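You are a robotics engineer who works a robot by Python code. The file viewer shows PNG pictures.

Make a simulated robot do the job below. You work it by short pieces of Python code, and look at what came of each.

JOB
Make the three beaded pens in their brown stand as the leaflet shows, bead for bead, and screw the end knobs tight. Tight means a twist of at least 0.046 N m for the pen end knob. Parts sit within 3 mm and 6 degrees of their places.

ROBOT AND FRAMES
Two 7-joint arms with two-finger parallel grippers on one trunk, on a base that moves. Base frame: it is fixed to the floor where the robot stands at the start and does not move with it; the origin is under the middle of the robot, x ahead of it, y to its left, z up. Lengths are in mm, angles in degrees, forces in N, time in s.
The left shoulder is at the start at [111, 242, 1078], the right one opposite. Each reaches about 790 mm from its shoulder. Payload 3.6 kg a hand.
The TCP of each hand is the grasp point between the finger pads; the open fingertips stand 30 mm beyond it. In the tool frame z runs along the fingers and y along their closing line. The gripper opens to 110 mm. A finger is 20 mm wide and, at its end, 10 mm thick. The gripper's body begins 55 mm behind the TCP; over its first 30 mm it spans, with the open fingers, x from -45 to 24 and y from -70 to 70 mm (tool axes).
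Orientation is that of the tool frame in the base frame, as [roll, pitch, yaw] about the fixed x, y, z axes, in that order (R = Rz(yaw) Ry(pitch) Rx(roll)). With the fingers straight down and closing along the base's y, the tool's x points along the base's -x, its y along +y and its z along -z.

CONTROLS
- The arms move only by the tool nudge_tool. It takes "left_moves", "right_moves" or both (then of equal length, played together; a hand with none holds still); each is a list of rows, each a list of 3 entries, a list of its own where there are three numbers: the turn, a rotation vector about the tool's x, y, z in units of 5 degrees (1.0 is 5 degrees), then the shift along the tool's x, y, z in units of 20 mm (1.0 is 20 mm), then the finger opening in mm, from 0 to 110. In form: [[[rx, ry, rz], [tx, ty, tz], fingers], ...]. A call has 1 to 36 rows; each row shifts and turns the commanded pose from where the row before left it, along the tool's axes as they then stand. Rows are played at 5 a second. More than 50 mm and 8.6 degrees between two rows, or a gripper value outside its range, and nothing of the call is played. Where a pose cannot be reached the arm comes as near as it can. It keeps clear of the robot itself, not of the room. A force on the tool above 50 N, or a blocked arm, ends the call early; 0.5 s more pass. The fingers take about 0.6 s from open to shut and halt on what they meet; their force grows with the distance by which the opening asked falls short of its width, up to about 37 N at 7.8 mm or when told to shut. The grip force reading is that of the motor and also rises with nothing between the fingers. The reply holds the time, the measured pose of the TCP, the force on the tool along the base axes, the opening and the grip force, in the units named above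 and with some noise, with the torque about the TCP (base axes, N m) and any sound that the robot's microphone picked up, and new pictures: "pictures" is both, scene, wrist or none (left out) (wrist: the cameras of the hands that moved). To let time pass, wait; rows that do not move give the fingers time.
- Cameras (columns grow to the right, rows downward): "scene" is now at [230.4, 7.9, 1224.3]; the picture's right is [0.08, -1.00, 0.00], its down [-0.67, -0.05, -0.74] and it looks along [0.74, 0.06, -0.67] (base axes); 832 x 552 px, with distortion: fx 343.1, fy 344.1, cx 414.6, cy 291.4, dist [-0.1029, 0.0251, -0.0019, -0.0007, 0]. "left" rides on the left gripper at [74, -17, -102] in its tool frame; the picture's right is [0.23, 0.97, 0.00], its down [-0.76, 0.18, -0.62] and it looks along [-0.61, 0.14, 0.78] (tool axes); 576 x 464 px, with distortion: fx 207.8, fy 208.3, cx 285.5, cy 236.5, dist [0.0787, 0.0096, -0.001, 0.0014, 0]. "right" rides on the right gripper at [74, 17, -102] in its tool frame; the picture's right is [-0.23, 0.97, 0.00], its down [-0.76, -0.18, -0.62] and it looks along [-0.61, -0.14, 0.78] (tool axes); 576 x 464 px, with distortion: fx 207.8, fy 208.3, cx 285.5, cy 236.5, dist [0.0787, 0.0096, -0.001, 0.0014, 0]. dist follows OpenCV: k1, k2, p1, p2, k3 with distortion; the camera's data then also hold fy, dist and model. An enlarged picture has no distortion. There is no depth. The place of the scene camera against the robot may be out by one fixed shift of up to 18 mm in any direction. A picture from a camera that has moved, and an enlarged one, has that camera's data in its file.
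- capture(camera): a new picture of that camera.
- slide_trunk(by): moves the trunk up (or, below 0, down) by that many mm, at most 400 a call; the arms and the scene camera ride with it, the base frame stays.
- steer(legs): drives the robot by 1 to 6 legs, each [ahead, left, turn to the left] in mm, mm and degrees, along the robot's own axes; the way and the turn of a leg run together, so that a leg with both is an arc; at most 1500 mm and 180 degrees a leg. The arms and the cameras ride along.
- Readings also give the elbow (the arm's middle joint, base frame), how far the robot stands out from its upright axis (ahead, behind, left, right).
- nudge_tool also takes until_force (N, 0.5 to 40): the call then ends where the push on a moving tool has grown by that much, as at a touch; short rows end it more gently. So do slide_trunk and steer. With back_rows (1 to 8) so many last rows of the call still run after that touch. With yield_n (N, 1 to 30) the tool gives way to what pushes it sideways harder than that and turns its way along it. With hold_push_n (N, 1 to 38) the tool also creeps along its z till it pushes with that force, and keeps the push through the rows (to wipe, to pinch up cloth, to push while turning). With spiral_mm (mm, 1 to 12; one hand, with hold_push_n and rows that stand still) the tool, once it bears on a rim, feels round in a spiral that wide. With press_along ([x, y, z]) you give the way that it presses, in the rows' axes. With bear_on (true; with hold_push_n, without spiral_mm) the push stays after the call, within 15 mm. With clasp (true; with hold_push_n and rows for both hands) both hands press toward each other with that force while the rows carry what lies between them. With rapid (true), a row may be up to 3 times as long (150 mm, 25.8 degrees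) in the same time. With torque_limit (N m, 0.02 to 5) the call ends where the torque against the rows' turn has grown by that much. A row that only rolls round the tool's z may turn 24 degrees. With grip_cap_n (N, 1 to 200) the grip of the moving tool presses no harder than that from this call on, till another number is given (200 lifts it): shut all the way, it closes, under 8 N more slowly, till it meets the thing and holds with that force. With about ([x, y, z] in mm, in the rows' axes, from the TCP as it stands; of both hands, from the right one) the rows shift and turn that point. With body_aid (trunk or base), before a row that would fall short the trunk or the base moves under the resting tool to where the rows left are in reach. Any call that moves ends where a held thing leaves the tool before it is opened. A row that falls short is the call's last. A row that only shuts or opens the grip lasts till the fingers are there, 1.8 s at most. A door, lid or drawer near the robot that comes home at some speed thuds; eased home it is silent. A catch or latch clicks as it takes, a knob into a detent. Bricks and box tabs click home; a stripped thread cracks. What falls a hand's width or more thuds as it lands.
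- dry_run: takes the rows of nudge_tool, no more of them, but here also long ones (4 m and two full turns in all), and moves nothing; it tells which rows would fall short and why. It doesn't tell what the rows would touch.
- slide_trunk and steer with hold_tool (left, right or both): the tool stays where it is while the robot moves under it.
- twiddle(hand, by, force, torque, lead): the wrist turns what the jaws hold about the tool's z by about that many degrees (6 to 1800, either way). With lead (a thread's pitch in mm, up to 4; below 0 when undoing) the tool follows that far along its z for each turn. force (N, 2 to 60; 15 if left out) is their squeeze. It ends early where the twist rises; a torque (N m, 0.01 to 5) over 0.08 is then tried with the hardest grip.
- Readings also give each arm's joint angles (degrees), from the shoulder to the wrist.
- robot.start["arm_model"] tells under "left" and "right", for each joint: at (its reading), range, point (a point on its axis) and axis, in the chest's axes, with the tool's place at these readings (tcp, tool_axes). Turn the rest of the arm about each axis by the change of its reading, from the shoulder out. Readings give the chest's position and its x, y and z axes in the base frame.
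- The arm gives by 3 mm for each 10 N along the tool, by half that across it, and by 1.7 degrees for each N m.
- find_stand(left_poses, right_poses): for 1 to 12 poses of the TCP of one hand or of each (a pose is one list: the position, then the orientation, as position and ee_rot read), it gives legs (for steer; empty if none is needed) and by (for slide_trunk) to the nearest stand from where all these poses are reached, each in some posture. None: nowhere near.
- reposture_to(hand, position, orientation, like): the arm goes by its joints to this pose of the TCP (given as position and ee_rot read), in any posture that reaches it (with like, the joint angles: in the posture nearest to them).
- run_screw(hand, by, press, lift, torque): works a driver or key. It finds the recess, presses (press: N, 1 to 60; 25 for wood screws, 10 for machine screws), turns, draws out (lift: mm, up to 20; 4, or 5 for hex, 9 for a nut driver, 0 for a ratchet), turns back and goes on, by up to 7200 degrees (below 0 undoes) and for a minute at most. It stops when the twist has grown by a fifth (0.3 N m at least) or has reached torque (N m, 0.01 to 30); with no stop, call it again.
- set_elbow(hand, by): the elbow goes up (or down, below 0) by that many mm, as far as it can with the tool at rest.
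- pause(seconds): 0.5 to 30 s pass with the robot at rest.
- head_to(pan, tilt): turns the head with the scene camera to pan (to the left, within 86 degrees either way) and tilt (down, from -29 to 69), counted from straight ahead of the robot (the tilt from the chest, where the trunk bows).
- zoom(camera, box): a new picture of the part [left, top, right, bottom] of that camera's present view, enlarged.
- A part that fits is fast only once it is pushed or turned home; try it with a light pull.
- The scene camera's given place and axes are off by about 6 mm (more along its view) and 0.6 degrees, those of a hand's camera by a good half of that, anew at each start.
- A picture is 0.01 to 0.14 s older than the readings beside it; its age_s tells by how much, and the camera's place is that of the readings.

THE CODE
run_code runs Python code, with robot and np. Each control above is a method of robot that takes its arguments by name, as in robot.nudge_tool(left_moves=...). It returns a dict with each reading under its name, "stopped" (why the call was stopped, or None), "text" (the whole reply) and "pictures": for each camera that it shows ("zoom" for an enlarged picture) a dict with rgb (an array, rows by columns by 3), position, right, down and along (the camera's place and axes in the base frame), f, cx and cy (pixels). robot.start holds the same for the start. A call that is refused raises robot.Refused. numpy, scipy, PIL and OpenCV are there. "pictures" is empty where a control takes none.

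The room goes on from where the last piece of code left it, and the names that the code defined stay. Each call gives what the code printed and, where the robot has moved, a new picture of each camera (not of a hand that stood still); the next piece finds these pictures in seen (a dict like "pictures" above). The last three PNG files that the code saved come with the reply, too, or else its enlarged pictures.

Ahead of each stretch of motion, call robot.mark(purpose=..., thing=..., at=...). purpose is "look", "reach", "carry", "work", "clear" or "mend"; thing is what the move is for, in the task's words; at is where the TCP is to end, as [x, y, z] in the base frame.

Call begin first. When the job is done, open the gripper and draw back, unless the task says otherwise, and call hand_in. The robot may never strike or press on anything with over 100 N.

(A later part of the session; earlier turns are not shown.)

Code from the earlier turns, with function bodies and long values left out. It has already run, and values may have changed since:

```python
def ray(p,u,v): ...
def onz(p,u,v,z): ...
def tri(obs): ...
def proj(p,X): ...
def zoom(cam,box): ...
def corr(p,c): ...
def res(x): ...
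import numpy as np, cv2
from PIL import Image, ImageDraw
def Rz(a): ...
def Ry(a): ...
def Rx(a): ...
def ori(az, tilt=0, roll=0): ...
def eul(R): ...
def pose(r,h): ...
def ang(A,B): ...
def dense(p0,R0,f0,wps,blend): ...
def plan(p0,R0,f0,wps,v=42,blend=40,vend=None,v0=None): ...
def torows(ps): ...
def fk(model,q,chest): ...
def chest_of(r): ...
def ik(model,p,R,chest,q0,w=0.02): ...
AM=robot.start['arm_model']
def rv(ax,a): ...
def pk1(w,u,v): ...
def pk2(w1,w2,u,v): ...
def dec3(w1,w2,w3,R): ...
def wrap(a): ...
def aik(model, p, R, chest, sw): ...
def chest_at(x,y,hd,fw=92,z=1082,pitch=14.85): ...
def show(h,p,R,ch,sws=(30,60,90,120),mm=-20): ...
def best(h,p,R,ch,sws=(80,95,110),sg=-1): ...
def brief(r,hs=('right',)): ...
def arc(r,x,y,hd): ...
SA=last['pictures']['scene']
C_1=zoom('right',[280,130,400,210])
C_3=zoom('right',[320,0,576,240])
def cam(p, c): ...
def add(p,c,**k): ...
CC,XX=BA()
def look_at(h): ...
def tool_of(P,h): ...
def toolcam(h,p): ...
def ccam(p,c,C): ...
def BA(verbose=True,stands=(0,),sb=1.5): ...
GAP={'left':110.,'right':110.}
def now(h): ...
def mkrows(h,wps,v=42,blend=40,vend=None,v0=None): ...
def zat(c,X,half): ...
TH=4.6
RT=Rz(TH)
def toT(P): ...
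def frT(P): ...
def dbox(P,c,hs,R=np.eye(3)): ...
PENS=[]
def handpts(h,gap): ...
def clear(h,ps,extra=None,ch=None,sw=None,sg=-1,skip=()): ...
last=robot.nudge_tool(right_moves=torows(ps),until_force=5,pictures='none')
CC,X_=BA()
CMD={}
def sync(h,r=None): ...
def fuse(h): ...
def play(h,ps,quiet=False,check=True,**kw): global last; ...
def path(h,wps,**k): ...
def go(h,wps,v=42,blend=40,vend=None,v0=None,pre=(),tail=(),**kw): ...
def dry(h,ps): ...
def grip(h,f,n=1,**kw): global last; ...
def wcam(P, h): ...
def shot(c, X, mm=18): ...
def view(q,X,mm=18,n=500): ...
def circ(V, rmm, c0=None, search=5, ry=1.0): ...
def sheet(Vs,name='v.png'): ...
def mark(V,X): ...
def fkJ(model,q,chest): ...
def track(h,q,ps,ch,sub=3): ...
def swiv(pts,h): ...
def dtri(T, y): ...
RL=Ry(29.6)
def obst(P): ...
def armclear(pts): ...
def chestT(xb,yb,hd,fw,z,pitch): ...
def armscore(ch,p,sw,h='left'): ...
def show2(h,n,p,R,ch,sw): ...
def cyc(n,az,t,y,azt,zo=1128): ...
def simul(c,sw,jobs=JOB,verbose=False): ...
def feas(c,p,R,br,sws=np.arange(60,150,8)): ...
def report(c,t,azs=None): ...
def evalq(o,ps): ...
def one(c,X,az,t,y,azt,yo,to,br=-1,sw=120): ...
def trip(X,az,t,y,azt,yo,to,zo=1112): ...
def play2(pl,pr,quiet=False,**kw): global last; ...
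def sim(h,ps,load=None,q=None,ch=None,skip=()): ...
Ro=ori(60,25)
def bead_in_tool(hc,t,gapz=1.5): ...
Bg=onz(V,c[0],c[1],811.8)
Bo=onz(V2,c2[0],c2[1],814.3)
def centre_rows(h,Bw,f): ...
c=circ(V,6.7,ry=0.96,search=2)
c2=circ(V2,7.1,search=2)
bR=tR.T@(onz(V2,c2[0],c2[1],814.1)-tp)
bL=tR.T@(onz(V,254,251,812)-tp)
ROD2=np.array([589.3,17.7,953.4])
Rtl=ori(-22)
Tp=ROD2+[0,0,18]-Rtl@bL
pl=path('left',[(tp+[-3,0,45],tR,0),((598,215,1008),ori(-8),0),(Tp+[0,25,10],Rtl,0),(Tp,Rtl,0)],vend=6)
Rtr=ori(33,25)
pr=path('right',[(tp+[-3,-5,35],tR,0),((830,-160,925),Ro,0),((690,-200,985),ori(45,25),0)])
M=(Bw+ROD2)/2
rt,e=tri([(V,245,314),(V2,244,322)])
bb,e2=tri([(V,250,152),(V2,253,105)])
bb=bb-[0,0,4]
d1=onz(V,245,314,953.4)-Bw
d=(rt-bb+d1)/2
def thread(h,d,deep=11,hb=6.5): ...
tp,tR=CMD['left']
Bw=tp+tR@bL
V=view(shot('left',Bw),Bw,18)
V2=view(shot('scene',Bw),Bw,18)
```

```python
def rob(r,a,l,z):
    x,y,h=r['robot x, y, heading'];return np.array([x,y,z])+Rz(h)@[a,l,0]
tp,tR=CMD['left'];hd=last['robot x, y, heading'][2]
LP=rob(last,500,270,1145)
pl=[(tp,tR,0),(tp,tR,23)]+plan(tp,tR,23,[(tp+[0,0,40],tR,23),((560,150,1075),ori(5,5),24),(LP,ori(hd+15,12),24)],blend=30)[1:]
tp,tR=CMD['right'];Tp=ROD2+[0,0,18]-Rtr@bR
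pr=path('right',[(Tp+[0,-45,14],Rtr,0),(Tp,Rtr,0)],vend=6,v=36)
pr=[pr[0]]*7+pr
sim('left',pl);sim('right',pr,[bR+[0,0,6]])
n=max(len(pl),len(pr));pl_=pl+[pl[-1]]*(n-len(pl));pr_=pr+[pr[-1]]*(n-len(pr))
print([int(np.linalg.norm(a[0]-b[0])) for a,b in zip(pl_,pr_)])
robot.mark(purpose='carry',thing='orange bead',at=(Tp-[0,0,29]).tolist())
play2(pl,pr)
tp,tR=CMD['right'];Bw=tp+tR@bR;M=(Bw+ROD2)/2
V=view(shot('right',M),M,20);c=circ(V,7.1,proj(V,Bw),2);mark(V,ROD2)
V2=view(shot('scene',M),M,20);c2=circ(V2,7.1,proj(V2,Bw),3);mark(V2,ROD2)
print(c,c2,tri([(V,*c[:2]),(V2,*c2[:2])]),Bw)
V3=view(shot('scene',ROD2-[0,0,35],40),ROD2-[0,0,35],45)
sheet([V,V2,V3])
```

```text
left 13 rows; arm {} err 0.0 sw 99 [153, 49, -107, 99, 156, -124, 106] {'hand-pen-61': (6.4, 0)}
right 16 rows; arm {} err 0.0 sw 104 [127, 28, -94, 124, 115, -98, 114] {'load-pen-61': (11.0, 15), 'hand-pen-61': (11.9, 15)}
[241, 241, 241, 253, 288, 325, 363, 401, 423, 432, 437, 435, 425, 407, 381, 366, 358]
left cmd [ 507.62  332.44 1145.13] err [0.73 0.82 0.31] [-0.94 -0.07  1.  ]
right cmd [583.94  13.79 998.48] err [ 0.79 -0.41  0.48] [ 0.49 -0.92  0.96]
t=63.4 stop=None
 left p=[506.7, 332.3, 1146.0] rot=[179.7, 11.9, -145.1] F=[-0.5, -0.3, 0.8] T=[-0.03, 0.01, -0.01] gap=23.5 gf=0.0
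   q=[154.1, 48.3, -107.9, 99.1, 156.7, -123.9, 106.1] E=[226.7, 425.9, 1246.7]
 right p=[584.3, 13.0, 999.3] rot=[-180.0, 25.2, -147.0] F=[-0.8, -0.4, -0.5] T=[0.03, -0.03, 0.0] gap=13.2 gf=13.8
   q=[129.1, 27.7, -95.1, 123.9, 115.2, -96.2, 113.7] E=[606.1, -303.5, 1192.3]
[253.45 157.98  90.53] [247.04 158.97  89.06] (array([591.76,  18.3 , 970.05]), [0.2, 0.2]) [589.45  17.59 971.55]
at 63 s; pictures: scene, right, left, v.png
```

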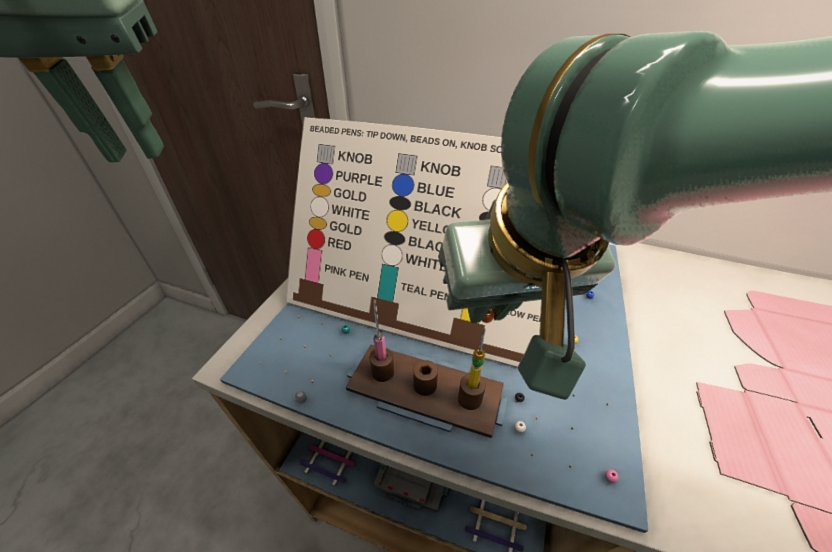

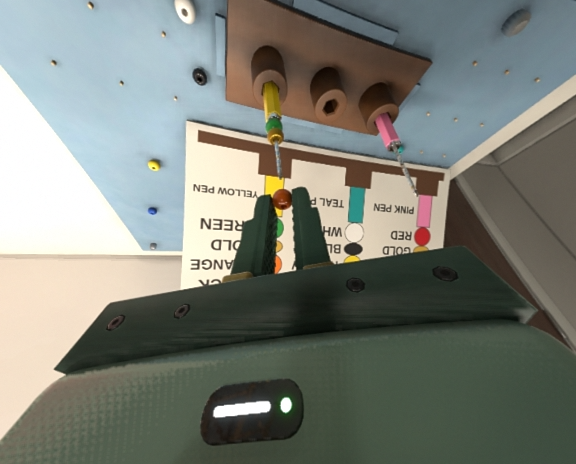

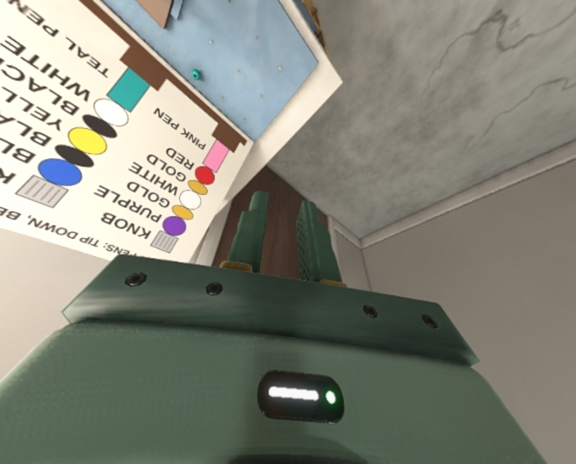

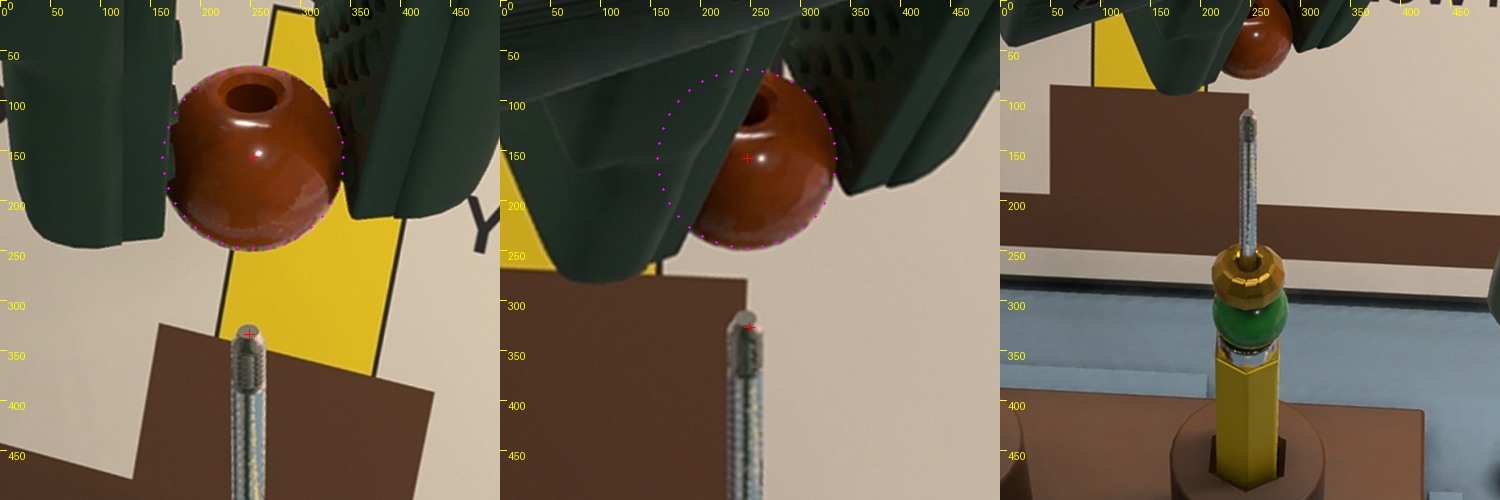

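```python
rt,e=tri([(V,249,331),(V2,245,319)]);bb,e2=tri([(V,*c[:2]),(V2,*c2[:2])]);print(rt,e,bb,e2,rt-bb)
Bw2=tp+tR@(tR.T@(onz(V,c[0],c[1],Bw[2])-tp))
d1=onz(V,249,331,953.4)-Bw2;print(d1)
d=(rt-bb)*0.6+d1*0.4
assert np.linalg.norm((rt-bb-d1)[:2])<1.6
thread('right',d,deep=11)
tp,tR=CMD['right'];Bw=tp+tR@bR
V=view(shot('right',Bw),Bw,18);V2=view(shot('scene',Bw),Bw,18);sheet([V,V2])
```

```text
[590.83  18.31 952.49] [0.19, 0.19] [591.76  18.3  970.05] [0.2, 0.2] [ -0.93   0.01 -17.56]
[  0.01   0.39 -18.15]
t=65.5 stop=None
 right p=[583.3, 13.5, 969.2] rot=[-180.0, 25.1, -147.0] F=[-0.2, -1.0, 0.1] T=[0.0, -0.01, 0.03] gap=13.2 gf=14.1
   q=[125.6, 27.4, -97.3, 125.5, 109.6, -94.7, 115.4] E=[615.1, -298.5, 1171.9]
  cmd [583.4   13.95 969.61] err (array([ 0.27,  0.43, -0.26]), array([-0.08, -0.45, -0.49]), array([ 0.09, -0.17,  0.03]))
at 66 s; pictures: scene, right, v.png
```

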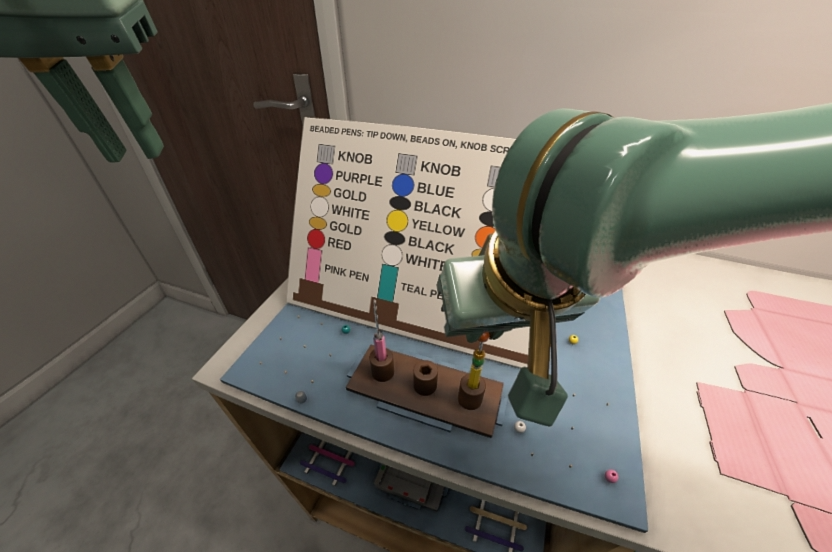

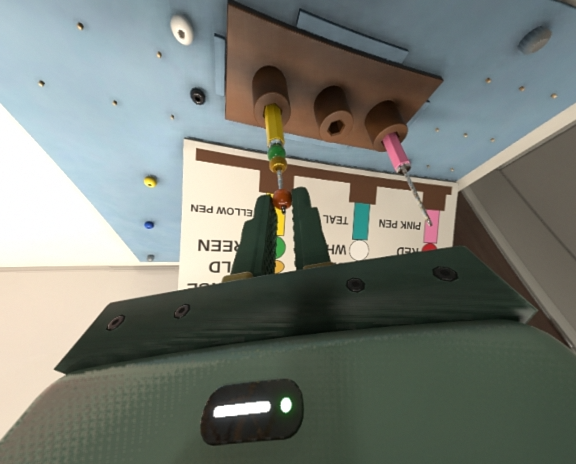

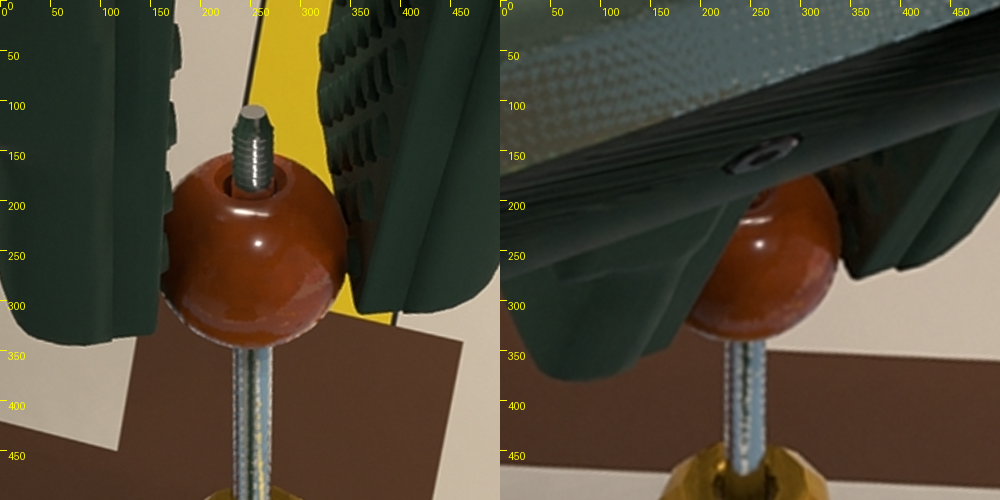

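```python
tp,tR=CMD['right'];hd=last['robot x, y, heading'][2]
RP=rob(last,430,-150,1065)
pr=[(tp,tR,0),(tp,tR,24)]+plan(tp,tR,24,[(tp+[-4,-4,40],tR,24),(RP,ori(hd+52,25),24)],blend=25)[1:]
sim('right',pr)
robot.mark(purpose='clear',thing='orange bead',at=RP.tolist())
play('right',pr)
V3=view(shot('scene',ROD2-[0,0,35],40),ROD2-[0,0,35],45);sheet([V3])
LB=frT([-125,560,0]);print(LB)
def leg(a,b):
    return arc({'robot x, y, heading':a},*b)
a0=last['robot x, y, heading'];mid=(330,735,TH-90)
L1=leg(a0,mid);print(L1)
# check the sweep of hands and elbows
for t in np.linspace(0,1,9):
    th=np.radians(L1[2]*t);s=np.array(a0[:2]+[0])+Rz(a0[2]+L1[2]*t/2)@np.array([L1[0],L1[1],0])*t*np.sinc(th/2/np.pi)
    M=Rz(L1[2]*t);o=np.array([a0[0],a0[1],0]);r=[]
    for h in('left','right'):
        p,R=CMD[h];r.append(clear(h,[(s+M@(p-o),M@R,24)]))
    print(np.round(s[:2]),round(a0[2]+L1[2]*t),round(np.linalg.norm(s[:2]-[455,392])),r)
```

```text
right 9 rows; arm {} err 0.0 sw 86 [125, 54, -77, 128, 137, -99, 57] {'hand-pen-61': (1.8, 0)}
t=68.1 stop=None
 right p=[584.6, -85.4, 1065.4] rot=[179.9, 25.2, -108.2] F=[-0.6, 0.7, 0.0] T=[0.03, -0.01, 0.04] gap=24.4 gf=0.2
   q=[125.0, 54.2, -77.4, 128.5, 136.6, -98.2, 56.7] E=[575.3, -438.7, 1151.0]
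  cmd [ 584.94  -86.15 1065.07] err (array([1.79, 1.27, 0.26]), array([-0.18,  0.98,  0.4 ]), array([ 0.35, -0.13, -0.14]))
[413.39 627.57   0.  ]
[-321.94496039023903, 929.1599689348836, -105.30000000000001]
[129. -92.] 20 583 [{}, {}]
[64. 12.] 7 546 [{}, {}]
[ 23. 128.] -6 506 [{}, {}]
[ 10. 250.] -20 467 [{}, {}]
[ 25. 371.] -33 430 [{}, {}]
[ 68. 486.] -46 399 [{}, {}]
[135. 589.] -59 376 [{}, {}]
[224. 673.] -72 364 [{}, {}]
[330. 735.] -85 365 [{}, {}]
at 68 s; pictures: scene, right, v.png
```

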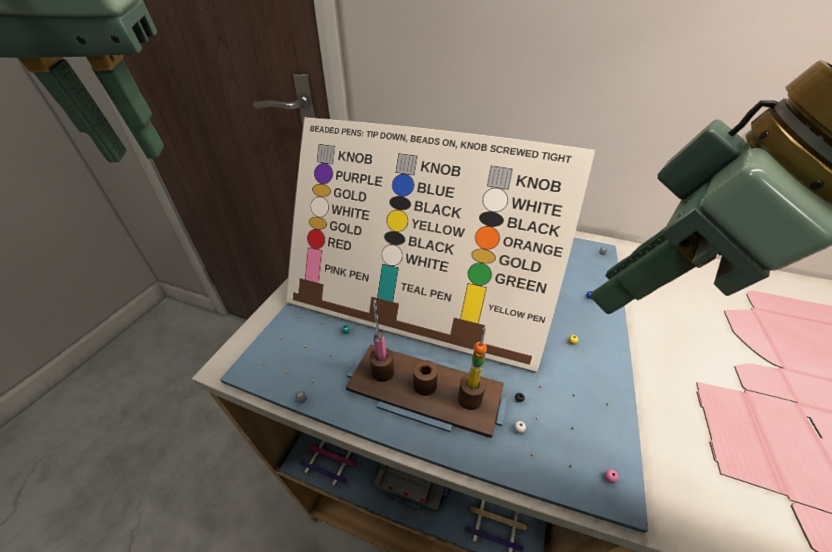

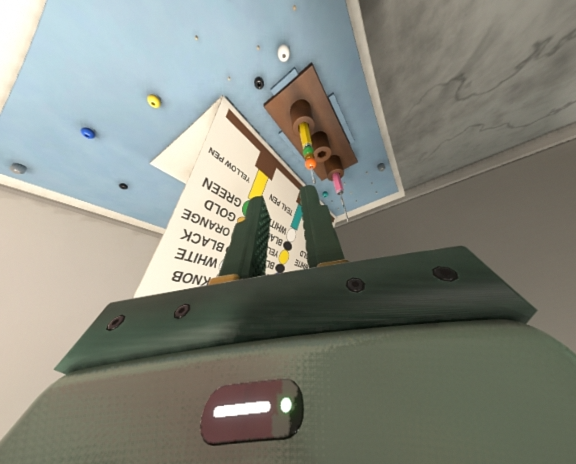

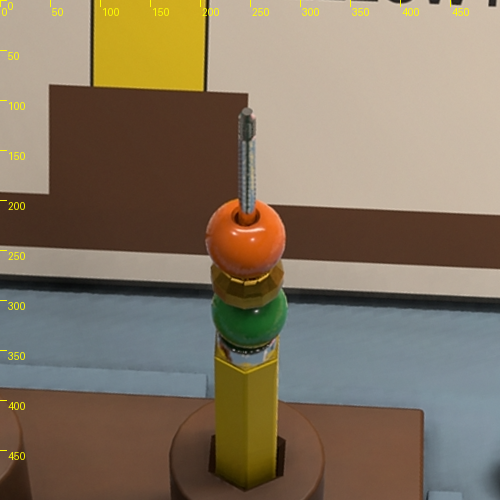

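```python
m1=(115,430,-25);mid=(350,720,TH-90)
legs=[leg(a0,m1),leg(m1,mid)];print(legs)
robot.mark(purpose='reach',thing='red bead',at=(np.array([mid[0],mid[1],1145])+Rz(mid[2])@[500,270,0]).tolist())
last=robot.steer(legs=legs);brief(last,('left','right'));print(last['robot x, y, heading'],last['stands out'],last['chest position'])
STAND=2
```

```text
[[-38.57634370154947, 534.1048688675169, -44.9], [-108.99272434329336, 375.63011106962387, -60.400000000000006]]
t=74.5 stop=None
 left p=[660.0, 236.5, 1146.4] rot=[179.8, 11.9, 109.1] F=[-0.3, -0.1, -0.8] T=[0.02, 0.02, 0.03] gap=23.5 gf=0.1
   q=[154.1, 48.3, -107.9, 99.1, 156.7, -123.9, 106.1] E=[826.7, 486.2, 1242.2]
 right p=[235.7, 277.5, 1066.6] rot=[180.0, 25.2, 145.9] F=[-0.4, -1.1, 0.3] T=[-0.02, 0.03, 0.0] gap=24.4 gf=0.0
   q=[125.1, 54.2, -77.4, 128.5, 136.6, -98.3, 56.8] E=[-104.0, 380.8, 1154.1]
[351.9, 716.6, -85.8] [535.0, 305.0, 530.0, 545.0] [359.1, 624.6, 1081.7]
at 74 s; pictures: scene, right, left
```

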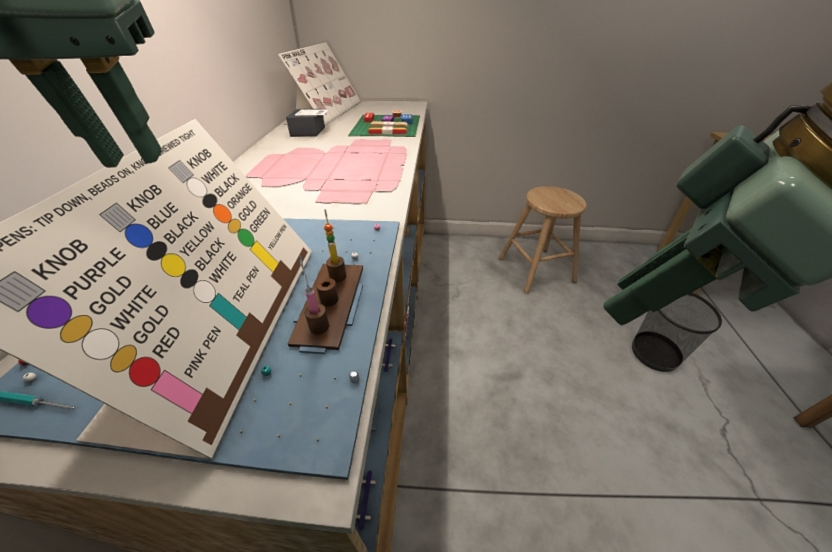

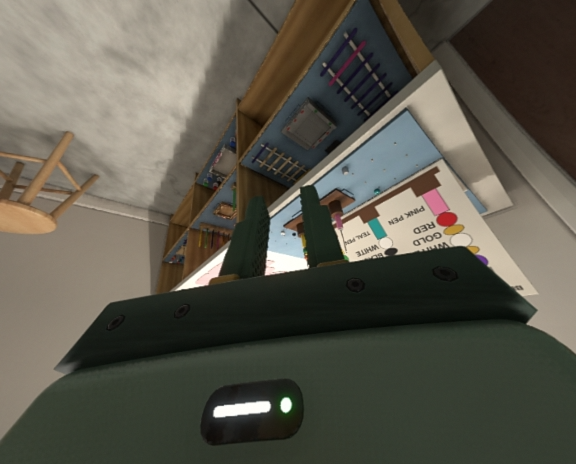

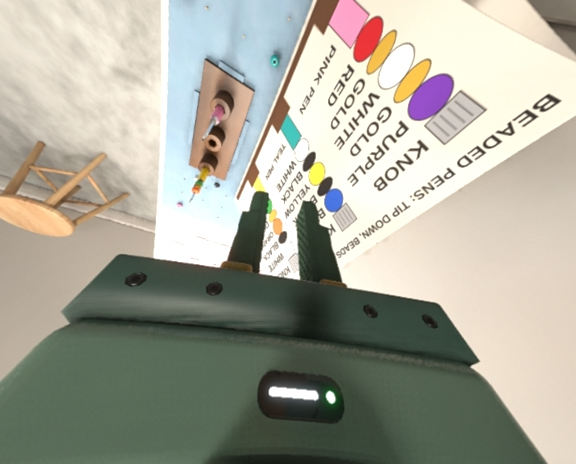

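```python
sync('left');sync('right')
def onx(p,u,v,Tx):
    o,d=ray(p,u,v);oT=toT(o);dT=d@RT;return oT+dT*(Tx-oT[0])/dT[0]
P0=dict(robot.start['pictures']['scene']);P0['st']=0;P0=ccam(P0,'s',CC);PA=ccam(dict(SA),'s',CC)
for n,a_,b_ in[('pivot',(190,113),(303,104)),('tip',(137,118),(255,105)),('plate top',(184,85),(301,75)),('plate bot',(198,146),(306,119))]:
    X,e=tri([(P0,*a_),(PA,*b_)]);print(n,toT(X),e,onx(P0,*a_,465),onx(PA,*b_,465))
print('frame',onx(P0,183,0,505),onx(P0,206,0,505),onx(PA,312,0,505),onx(PA,330,0,505))
Vs=[]
for n,h in(('teal','left'),('hole1','left'),('teal','scene'),('hole1','scene')):
    V=view(shot(h,XX[n],22),XX[n],22,n=350);mark(V,XX[n]);Vs.append(V)
sheet(Vs)
Z1=zoom('scene',[0,330,180,450]);Z2=zoom('right',[400,20,576,250])
```

```text
pivot [ 556.66  520.71 1010.72] [0.6, 0.6] [ 465.    463.34 1032.12] [ 465.    452.35 1034.02]
tip [ 483.28  612.26 1022.56] [1.52, 1.52] [ 465.    598.15 1028.28] [ 465.    594.64 1026.04]
plate top [ 550.14  505.9  1077.89] [1.18, 1.18] [ 465.    453.35 1090.05] [ 465.    443.72 1094.05]
plate bot [532.61 510.13 957.73] [21.75, 21.75] [465.   474.2  956.65] [ 465.    451.66 1001.05]
frame [ 505.    414.7  1236.46] [ 505.    367.2  1234.41] [ 505.    414.41 1226.06] [ 505.    372.57 1224.8 ]
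at 74 s; pictures: v.png
```

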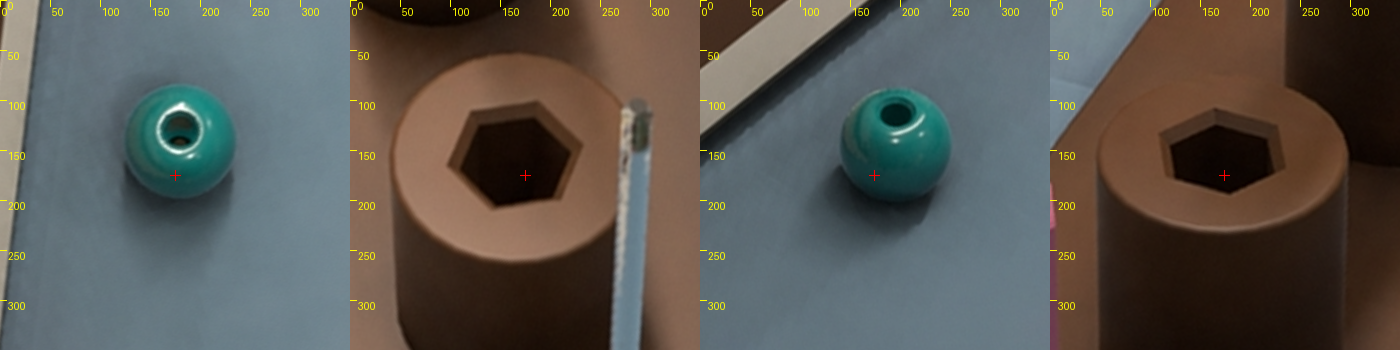

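```python
Image.fromarray(Z2['rgb']).save('a.png');Image.fromarray(Z1['rgb']).save('b.png')
z2c=wcam(Z2,'right')
c1c=ccam(C_1,'r',CC)
print(toT(onz(c1c,0,245,802)),toT(onz(c1c,150,312,802)),toT(onz(c1c,295,375,802)))
Image.fromarray(C_1['rgb']).resize((1152,922)).save('c.png')
```

```text
[518.71   3.86 802.  ] [520.09 140.27 802.  ] [520.26 328.02 802.  ]
at 74 s; pictures: a.png, b.png, c.png
```

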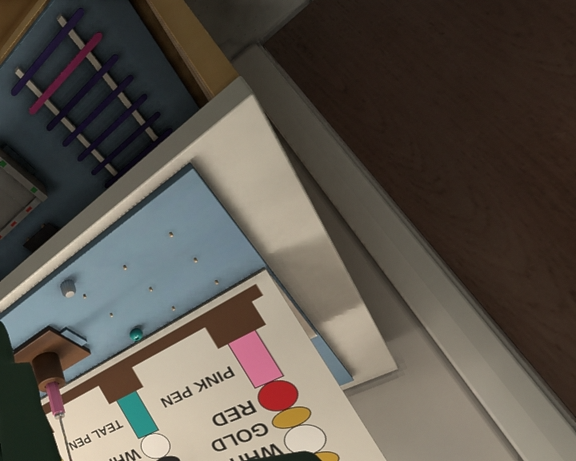

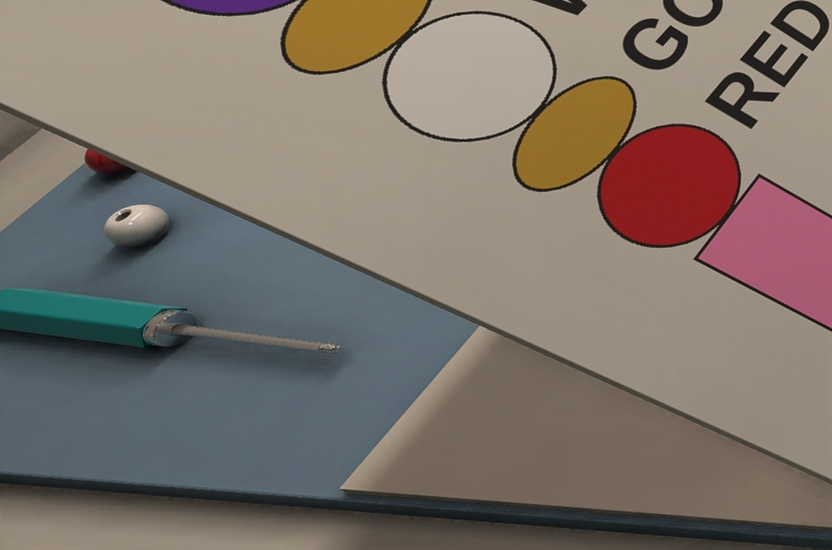

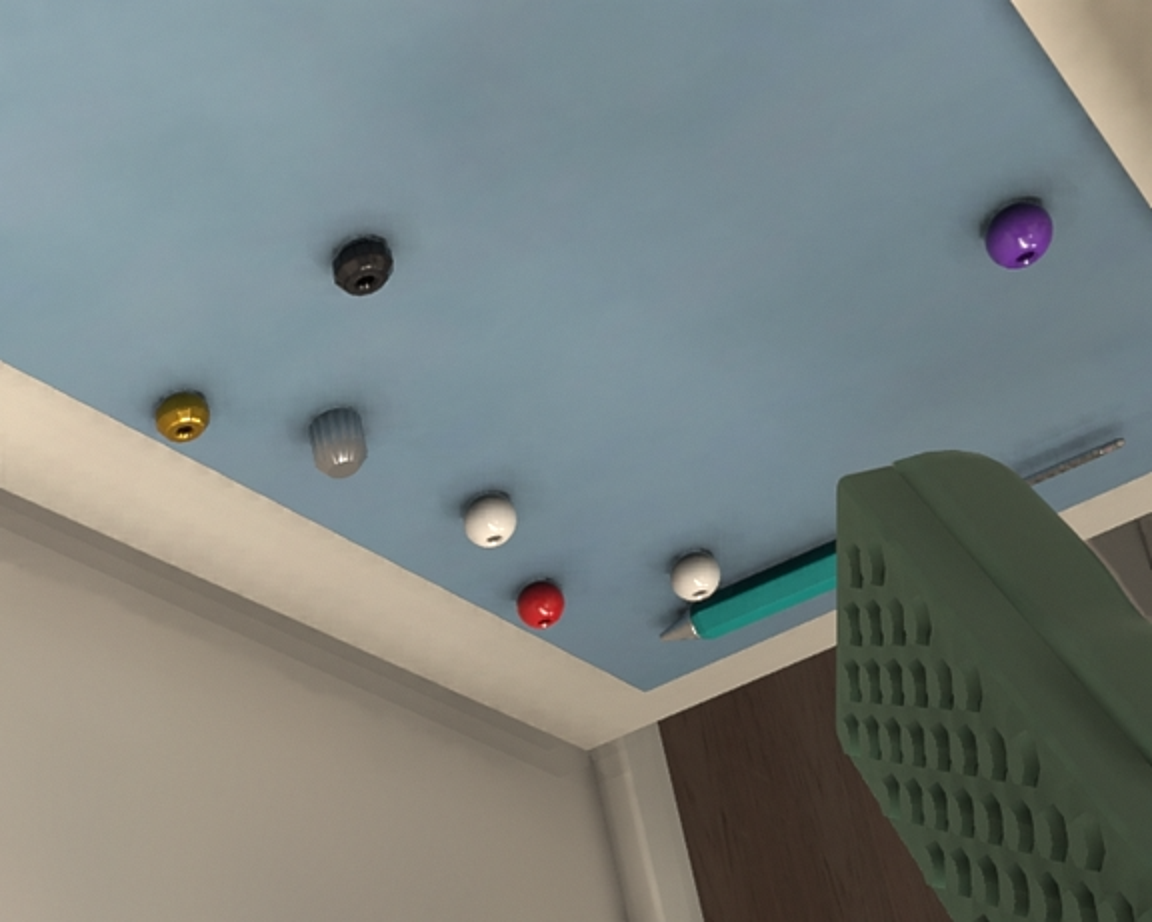

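```python
print([np.round(toT(onz(z2c,u,v,0))) for u,v in[(266,44),(310,2),(258,42),(232,62),(250,40)]], np.round(toT(onz(z2c,398,371,802))),np.round(toT(onz(z2c,254,90,802))))
lib12=r'''
def dseg(P,a,b):
    a=np.array(a,float);b=np.array(b,float);t=np.clip((P-a)@(b-a)/((b-a)@(b-a)),0,1);return np.linalg.norm(P-a-t[:,None]*(b-a),axis=1)
def obst(P):
    T=toT(P);o={}
    o['leaf']=dbox(T,(154,67,943),(4,212,153),RL)
    o['rib']=np.minimum(dtri(T,-58),dtri(T,192))
    o['wall']=np.minimum(540-T[...,0],dbox(T,(560,410,1000),(35,45,1000)))
    o['handle']=np.minimum(dseg(T,(550,505,1015),(485,505,1015)),dseg(T,(485,505,1015),(485,630,1018)))-14
    o['table']=dbox(T,(200,-300,400),(305,628,407.8))
    o['stand']=dbox(T,(0,0,831),(17,79,22))
    for y in PENS:o['pen%d'%y]=dbox(T,(0,y,885),(7,7,70))
    return o
def armclear(pts):
    P=np.r_[np.linspace(pts[5],pts[3],8),np.linspace(pts[3],pts[1],8)];o=obst(P)
    return {k:o[k].min()-55 for k in('leaf','rib','wall','handle','table')}
def sim(h,ps,load=None,q=None,ch=None,skip=(),pr=True,name=''):
    ch=ch or chest_of(last);q=last[h+'_joint angles'] if q is None else q
    o=track(h,q,ps,ch,sub=2);cl={}
    for qq,pts,e in o:
        for k,v in armclear(pts).items():cl[k]=min(cl.get(k,999),v)
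    hc=clear(h,ps[1:],load,skip=skip)
    if pr:print(name,h,len(ps)-1,'rows; arm',{k:round(v) for k,v in cl.items() if v<60},'err %.1f'%max(x[2] for x in o),'sw',round(swiv(o[-1][1],h)),np.round(o[-1][0]).astype(int).tolist(),{k:v for k,v in hc.items() if v[0]<40})
    return o
def trip(X,az,t,y,azt,yo,to,hc=6.5,zo=1112,rod=None):
    R=ori(az,t);b=bead_in_tool(hc,t);g=X-R@b;Rt=ori(azt,t);th=(frT([0,y,953.4]) if rod is None else rod)+[0,0,18]-Rt@b
    gT=toT(X);Ra=ori(azt*0.85+az*0.15,to);Rb=ori(azt*0.55+az*0.45,to)
    a=frT([150,yo,zo])-Ra[:,2]*26;bb=frT([max(318,gT[0]-100),yo,zo+5])-Rb[:,2]*26
    Rm=ori(az,(t+to)/2);m=frT([max(335,gT[0]-30),(yo+gT[1])/2,960])-Rm[:,2]*26
    return g,R,th,Rt,[(a,Ra),(bb,Rb),(m,Rm),(g+[0,0,45],R)]
def wf(w,f): return [(p,R,f) for p,R in w]
'''
exec(lib12)
JOB=[('red',-15,12,62,-50,0,12),('goldB',-125,12,62,-75,-10,12),('whiteB',-20,8,62,-50,30,10),('goldC',-15,12,62,-50,-10,12),('purple',-130,10,62,-75,0,12),('knob3',-5,0,62,-50,-10,10),('blackC',-60,0,-62,-55,10,10),('whiteC',-5,8,-62,-50,0,12)]
def runall(xb,yb=560,dsw=0):
    c=chestT(xb,yb,-90,92,1082,14.85);q=np.array(last['left_joint angles']);p,R,_=fk(AM['left'],q,c);first=True
    if dsw:
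        q=[x for x in aik(AM['left'],p,R,c,99+dsw) if x[0][0]>30 and x[0][5]<0][0][0]
    for n,az,t,y,azt,yo,to in JOB:
        g,Rg,th,Rt,w=trip(XX[n],az,t,y,azt,yo,to)
        ps=plan(p,R,24,([] if first else [(p+[0,0,20],R,24)])+wf(w[1:] if first else w,24)+[(g,Rg,24)]);first=False
        ps+=plan(g,Rg,13,wf(w[::-1],13)+[(th+[0,0,12],Rt,13),(th,Rt,13)])[1:]
        o=sim('left',ps,None,q,c,skip=('table','pen61','pen-61'),name=n);q=o[-1][0];p,R=th,Rt
runall(-110)
```

```text
[array([563., 443.,   0.]), array([556., 527.,   0.]), array([544., 433.,   0.]), array([537., 382.,   0.]), array([525., 423.,   0.])] [530. 326. 802.] [-102.  331.  802.]
red left 37 rows; arm {'leaf': 46, 'wall': 25, 'handle': -14} err 0.0 sw 118 [140, 25, -112, 108, 137, -96, 140] {'hand-leaf': (30.1, 28), 'hand-wall': (32.2, 14)}
goldB left 38 rows; arm {'leaf': 19, 'rib': 58} err 0.0 sw 109 [133, 30, -104, 111, 132, -99, 119] {'hand-rib': (5.1, 18), 'hand-leaf': (23.4, 14), 'wrist-leaf': (39.2, 16)}
whiteB left 40 rows; arm {'leaf': 31, 'wall': 27, 'handle': 51} err 0.0 sw 115 [138, 27, -110, 106, 139, -98, 138] {'hand-leaf': (30.8, 31)}
goldC left 40 rows; arm {'leaf': 42} err 0.0 sw 116 [138, 26, -110, 108, 137, -98, 141] {'hand-wall': (29.0, 20), 'hand-leaf': (30.6, 31)}
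purple left 38 rows; arm {'leaf': 19, 'wall': 30} err 0.0 sw 106 [131, 31, -101, 109, 134, -102, 119] {'hand-leaf': (24.1, 14), 'hand-rib': (25.8, 18), 'wrist-leaf': (37.2, 16)}
knob3 left 40 rows; arm {'leaf': 25, 'wall': 45} err 0.0 sw 111 [134, 29, -107, 102, 145, -100, 134] {'hand-leaf': (30.3, 7)}
blackC left 38 rows; arm {'leaf': 26} err 0.0 sw 106 [124, 16, -103, 64, 146, -111, 113] {'hand-leaf': (31.2, 29)}
whiteC left 42 rows; arm {'leaf': 29, 'wall': 25, 'handle': -17} err 0.0 sw 109 [126, 16, -106, 71, 138, -107, 121] {'hand-leaf': (17.7, 14)}
at 74 s; pictures: none, as the robot has not moved
```

```python
c3c=ccam(C_3,'r',CC)
def ony(p,u,v,Ty):
    o,d=ray(p,u,v);oT=toT(o);dT=d@RT;return oT+dT*(Ty-oT[1])/dT[1]
print([np.round(ony(c3c,u,v,-58)) for u,v in[(165,149),(270,267),(352,355)]],[np.round(ony(c3c,u,v,192)) for u,v in[(247,277),(338,385)]])
def score(o,ps,skip=('table','pen61','pen-61')):
    cl={}
    for qq,pts,e in o:
        for k,v in armclear(pts).items():cl[k]=min(cl.get(k,999),v)
    hc=clear('left',ps,skip=skip)
    for k,v in hc.items():cl[k]=v[0]+5
    cl['err']=60-15*max(max(x[2] for x in o)-0.5,0)
    k=min(cl,key=cl.get);return cl[k],k
def scan(n,xb,azs,ts,yos,tos,y=62,sw=118):
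    c=chestT(xb,560,-90,92,1082,14.85);out=[]
    for az in azs:
      for t in ts:
        for yo in yos:
          for to in tos:
            g,Rg,th,Rt,w=trip(XX[n],az,t,y,-55,yo,to)
            q=[x for x in aik(AM['left'],th,Rt,c,sw) if x[0][0]>30 and x[0][5]<0][0][0]
            ps=plan(th,Rt,24,[(th+[0,0,20],Rt,24)]+wf(w,24)+[(g,Rg,24)],v=60,v0=60,vend=60)
            s,k=score(track('left',q,ps,c,sub=2),ps);out.append((round(s),k,az,t,yo,to))
    print(n,xb,sorted(out,key=lambda o:-o[0])[:4])
for xb in(-110,-135,-160):
    scan('red',xb,(-60,-30,0,25),(0,10,20),(0,),(12,))
    scan('whiteC',xb,(-60,-30,0,25),(0,10,20),(0,),(12,))
    scan('goldB',xb,(-140,-160,-180),(10,18),(-10,),(12,25))
    scan('purple',xb,(-140,-160,-180),(10,18),(0,),(12,25))
```

```text
[array([259., -58., 811.]), array([224., -58., 936.]), array([ 202.,  -58., 1007.])] [array([259., 192., 812.]), array([215., 192., 965.])]
red -110 [(26, 'wall', 25, 20, 0, 12), (4, 'handle', 25, 0, 0, 12), (2, 'handle', 25, 10, 0, 12), (-3, 'handle', -60, 0, 0, 12)]
whiteC -110 [(-2, 'handle', 0, 0, 0, 12), (-7, 'handle', 0, 10, 0, 12), (-9, 'handle', 0, 20, 0, 12), (-11, 'handle', -60, 20, 0, 12)]
goldB -110 [(16, 'hand-rib', -140, 18, -10, 12), (16, 'hand-rib', -140, 18, -10, 25), (14, 'leaf', -160, 18, -10, 12), (13, 'leaf', -160, 18, -10, 25)]
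purple -110 [(33, 'wall', -180, 18, 0, 12), (33, 'wall', -180, 18, 0, 25), (32, 'hand-rib', -180, 10, 0, 12), (32, 'hand-rib', -180, 10, 0, 25)]
red -135 [(35, 'hand-leaf', 25, 20, 0, 12), (19, 'handle', 25, 10, 0, 12), (16, 'handle', 0, 0, 0, 12), (13, 'hand-wall', -30, 0, 0, 12)]
whiteC -135 [(18, 'handle', 0, 0, 0, 12), (17, 'handle', 0, 10, 0, 12), (17, 'handle', 25, 0, 0, 12), (13, 'handle', -30, 20, 0, 12)]
goldB -135 [(16, 'hand-rib', -140, 18, -10, 12), (14, 'leaf', -140, 18, -10, 25), (2, 'leaf', -160, 18, -10, 12), (1, 'leaf', -140, 10, -10, 12)]
purple -135 [(36, 'hand-leaf', -180, 18, 0, 12), (33, 'hand-leaf', -180, 18, 0, 25), (32, 'hand-rib', -180, 10, 0, 12), (32, 'hand-rib', -180, 10, 0, 25)]
red -160 [(35, 'hand-leaf', 0, 10, 0, 12), (35, 'hand-leaf', 25, 20, 0, 12), (34, 'handle', 0, 20, 0, 12), (34, 'hand-wall', 25, 10, 0, 12)]
whiteC -160 [(35, 'handle', -30, 0, 0, 12), (35, 'hand-leaf', 25, 0, 0, 12), (34, 'handle', -60, 10, 0, 12), (34, 'hand-leaf', 0, 0, 0, 12)]
goldB -160 [(-2, 'leaf', -140, 18, -10, 12), (-4, 'leaf', -140, 18, -10, 25), (-18, 'leaf', -140, 10, -10, 12), (-18, 'leaf', -160, 18, -10, 12)]
purple -160 [(36, 'hand-leaf', -180, 18, 0, 12), (33, 'hand-leaf', -180, 18, 0, 25), (32, 'hand-rib', -180, 10, 0, 12), (32, 'hand-rib', -180, 10, 0, 25)]
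at 74 s; pictures: none, as the robot has not moved
```

```python
LB=frT([-135,556,0]);print(LB)
robot.mark(purpose='reach',thing='red bead',at=(LB+[0,0,1145]+Rz(TH-90)@[500,270,0]).tolist())
last=robot.steer(legs=[arc(last,LB[0],LB[1],TH-90)]);brief(last,('left',));print(last['robot x, y, heading'],last['chest position'])
sync('left');sync('right')
Vs=[];cs={}
for n,h in(('teal','scene'),('pinkb','scene'),('white','left'),('yellow','left')):
    V=view(shot(h,XX[n],22),XX[n],22,n=350);mark(V,XX[n]);Vs.append(V)
sheet(Vs)
```

```text
[403.74 622.78   0.  ]
t=79.1 stop=stopped in leg 1: the robot was blocked (the scanner: something stands in the base's way); the commanded pose is now the measured one
 left p=[698.8, 168.5, 1147.6] rot=[179.7, 11.9, 109.4] F=[-0.6, -0.4, -0.2] T=[0.0, 0.01, 0.0] gap=23.5 gf=0.0
   q=[154.1, 48.3, -107.9, 99.1, 156.7, -123.9, 106.1] E=[864.6, 414.0, 1245.1]
[390.2, 643.8, -85.5] [396.9, 554.2, 1081.9]
at 79 s; pictures: scene, right, left, v.png
```

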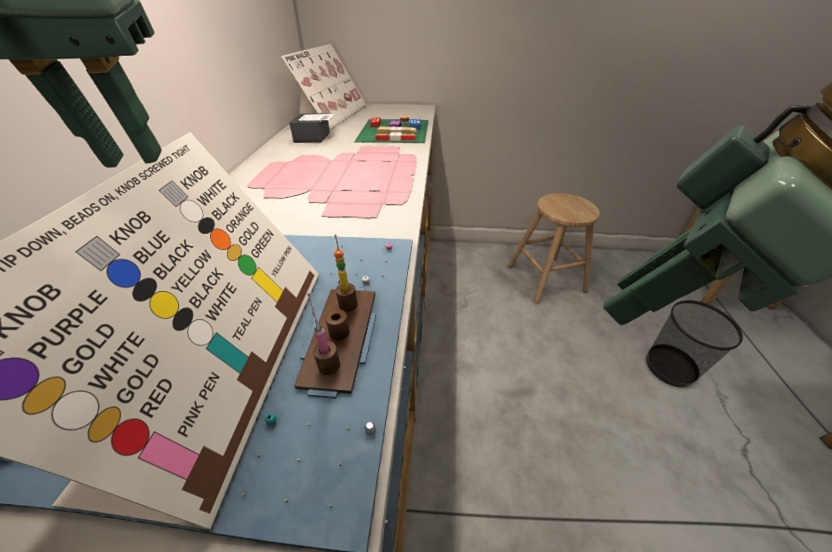

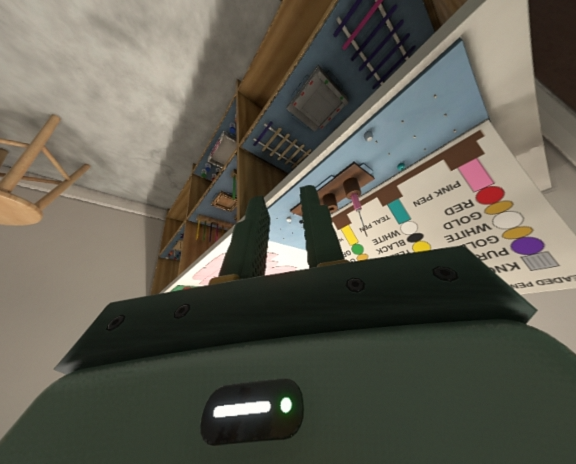

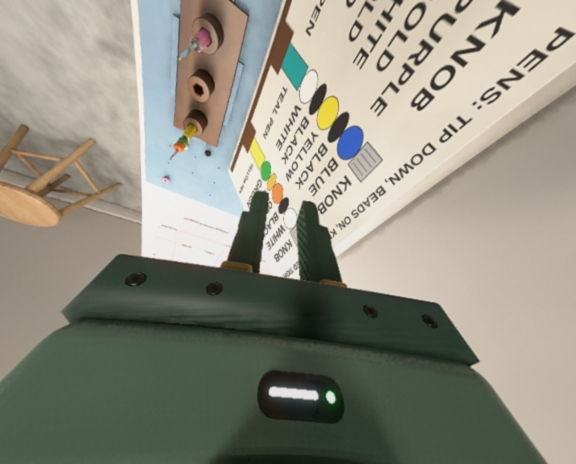

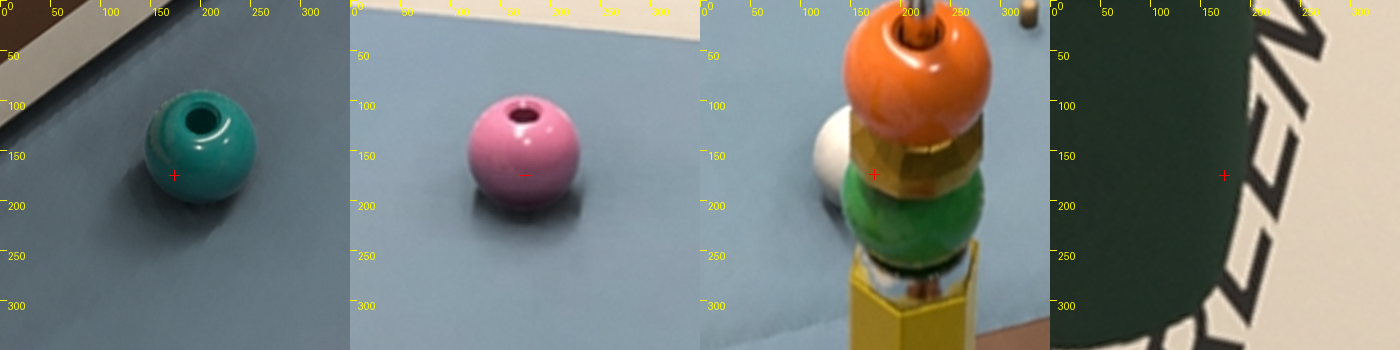

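```python
A=[];Bm=[]
for n,h,r in(('teal','scene',7),('pinkb','scene',7),('pinkb','left',7),('black','left',6.6),('teal','right',7),('white','scene',7)):
    V=view(shot(h,XX[n],22),XX[n],22,n=350);c=circ(V,r,search=6);P=onz(V,c[0],c[1],XX[n][2]);print(n,h,P-XX[n],c[2]/V['f']*V['d']);A.append(V)
V=view(shot('left',XX['hole1'],22),XX['hole1'],22,n=350);c=circ(V,16,search=6,ry=abs(V['along'][2]));print(onz(V,c[0],c[1],852)-XX['hole1']);A.append(V)
sheet(A[:4],'a.png');sheet(A[4:],'b.png')
```

```text
teal scene [ 1.33 -5.03  0.  ] 6.961678535366929
pinkb scene [ 1.39 -4.64  0.  ] 7.0980022854954115
pinkb left [-0.33 -3.27 -0.  ] 7.132428160807271
black left [ 0.31 -1.35  0.  ] 6.858100139699226
teal right [ 2.05 -1.25  0.  ] 6.95381414853776
white scene [ 1.58 -4.68  0.  ] 7.102024371722944
[ 1.04 -1.35 -0.72]
at 79 s; pictures: a.png, b.png
```

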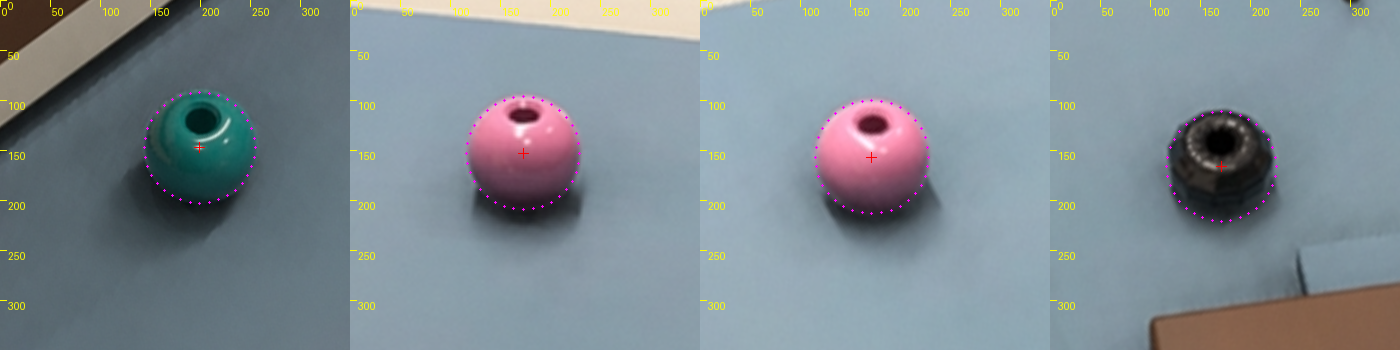

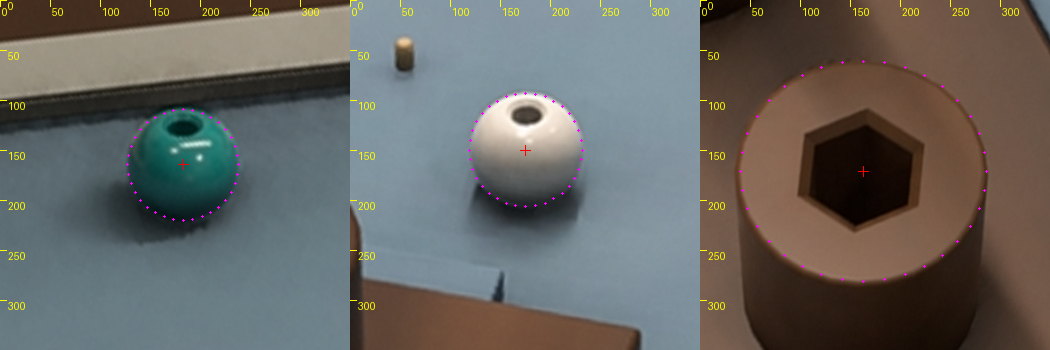

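```python
SW1=CC['sw'].copy();CC['sw']=SW1+[-0.9,3.8,0]
JOB=[('red',20,18,62,-45,10,14),('goldB',-138,18,62,-80,0,14),('whiteB',-10,8,62,-50,30,10),('goldC',-15,12,62,-50,0,12),('purple',-165,12,62,-85,10,12),('knob3',-5,0,62,-50,0,10),('blackC',-60,8,-62,-55,10,10),('whiteC',0,0,-62,-50,10,10)]
def runall(c,dsw=0,JOB=JOB):
    q=np.array(last['left_joint angles']);p,R,pts=fk(AM['left'],q,c);first=True
    if dsw:
        q=[x for x in aik(AM['left'],p,R,c,swiv(pts,'left')+dsw) if x[0][0]>30 and x[0][5]<0][0][0];print(q)
    for n,az,t,y,azt,yo,to in JOB:
        g,Rg,th,Rt,w=trip(XX[n],az,t,y,azt,yo,to)
        ps=plan(p,R,24,([] if first else [(p+[0,0,20],R,24)])+wf(w[1:] if first else w,24)+[(g,Rg,24)]);first=False
        ps+=plan(g,Rg,13,wf(w[::-1],13)+[(th+[0,0,12],Rt,13),(th,Rt,13)])[1:]
        o=sim('left',ps,None,q,c,skip=('table','pen61','pen-61'),name=n);q=o[-1][0];p,R=th,Rt
runall(chest_of(last));runall(chest_of(last),12)
```

```text
red left 39 rows; arm {'handle': 42} err 0.0 sw 119 [141, 28, -115, 109, 132, -99, 144] {'hand-leaf': (30.9, 30)}
goldB left 39 rows; arm {'leaf': 7} err 0.0 sw 105 [132, 38, -103, 115, 124, -99, 111] {'hand-rib': (10.0, 19), 'hand-leaf': (29.6, 7)}
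whiteB left 40 rows; arm {'leaf': 36} err 0.0 sw 113 [137, 32, -111, 104, 138, -100, 133] {'hand-leaf': (30.9, 31)}
goldC left 40 rows; arm {'leaf': 26} err 0.0 sw 113 [138, 31, -111, 107, 135, -100, 136] {'hand-wall': (29.0, 20), 'hand-leaf': (30.2, 31)}
purple left 43 rows; arm {'leaf': 19} err 0.0 sw 101 [128, 38, -99, 110, 130, -103, 104] {'hand-rib': (19.2, 21), 'hand-leaf': (29.7, 34)}
knob3 left 40 rows; arm {'leaf': 26, 'wall': 45} err 0.0 sw 109 [134, 33, -108, 100, 145, -102, 129] {'hand-leaf': (30.1, 7)}
blackC left 38 rows; arm {'leaf': 32} err 0.0 sw 106 [124, 20, -104, 68, 136, -108, 111] {'hand-leaf': (31.2, 29)}
whiteC left 42 rows; arm {'leaf': 48, 'handle': 15} err 0.0 sw 106 [124, 18, -105, 60, 146, -112, 112] {'hand-leaf': (30.4, 7)}
[ 165.56   44.42 -124.4    99.1   156.69 -111.27   94.76]
red left 39 rows; arm {'handle': 41} err 0.0 sw 121 [143, 27, -117, 109, 132, -97, 143] {'hand-leaf': (30.9, 30)}
goldB left 39 rows; arm {'leaf': 7} err 0.0 sw 107 [134, 38, -105, 115, 124, -97, 111] {'hand-rib': (10.0, 19), 'hand-leaf': (29.6, 7)}
whiteB left 40 rows; arm {'leaf': 41} err 0.0 sw 114 [138, 31, -113, 104, 139, -98, 132] {'hand-leaf': (30.9, 31)}
goldC left 40 rows; arm {'leaf': 26} err 0.0 sw 115 [139, 31, -113, 107, 135, -98, 135] {'hand-wall': (29.0, 20), 'hand-leaf': (30.2, 31)}
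purple left 43 rows; arm {'leaf': 23} err 0.0 sw 103 [130, 38, -101, 110, 130, -101, 103] {'hand-rib': (19.2, 21), 'hand-leaf': (29.7, 34)}
knob3 left 40 rows; arm {'leaf': 31, 'wall': 45} err 0.0 sw 111 [135, 33, -110, 100, 145, -100, 128] {'hand-leaf': (30.1, 7)}
blackC left 38 rows; arm {'leaf': 32} err 0.0 sw 108 [126, 20, -106, 68, 137, -106, 110] {'hand-leaf': (31.2, 29)}
whiteC left 42 rows; arm {'leaf': 51, 'handle': 15} err 0.0 sw 109 [125, 18, -107, 60, 147, -110, 110] {'hand-leaf': (30.4, 7)}
at 79 s; pictures: none, as the robot has not moved
```

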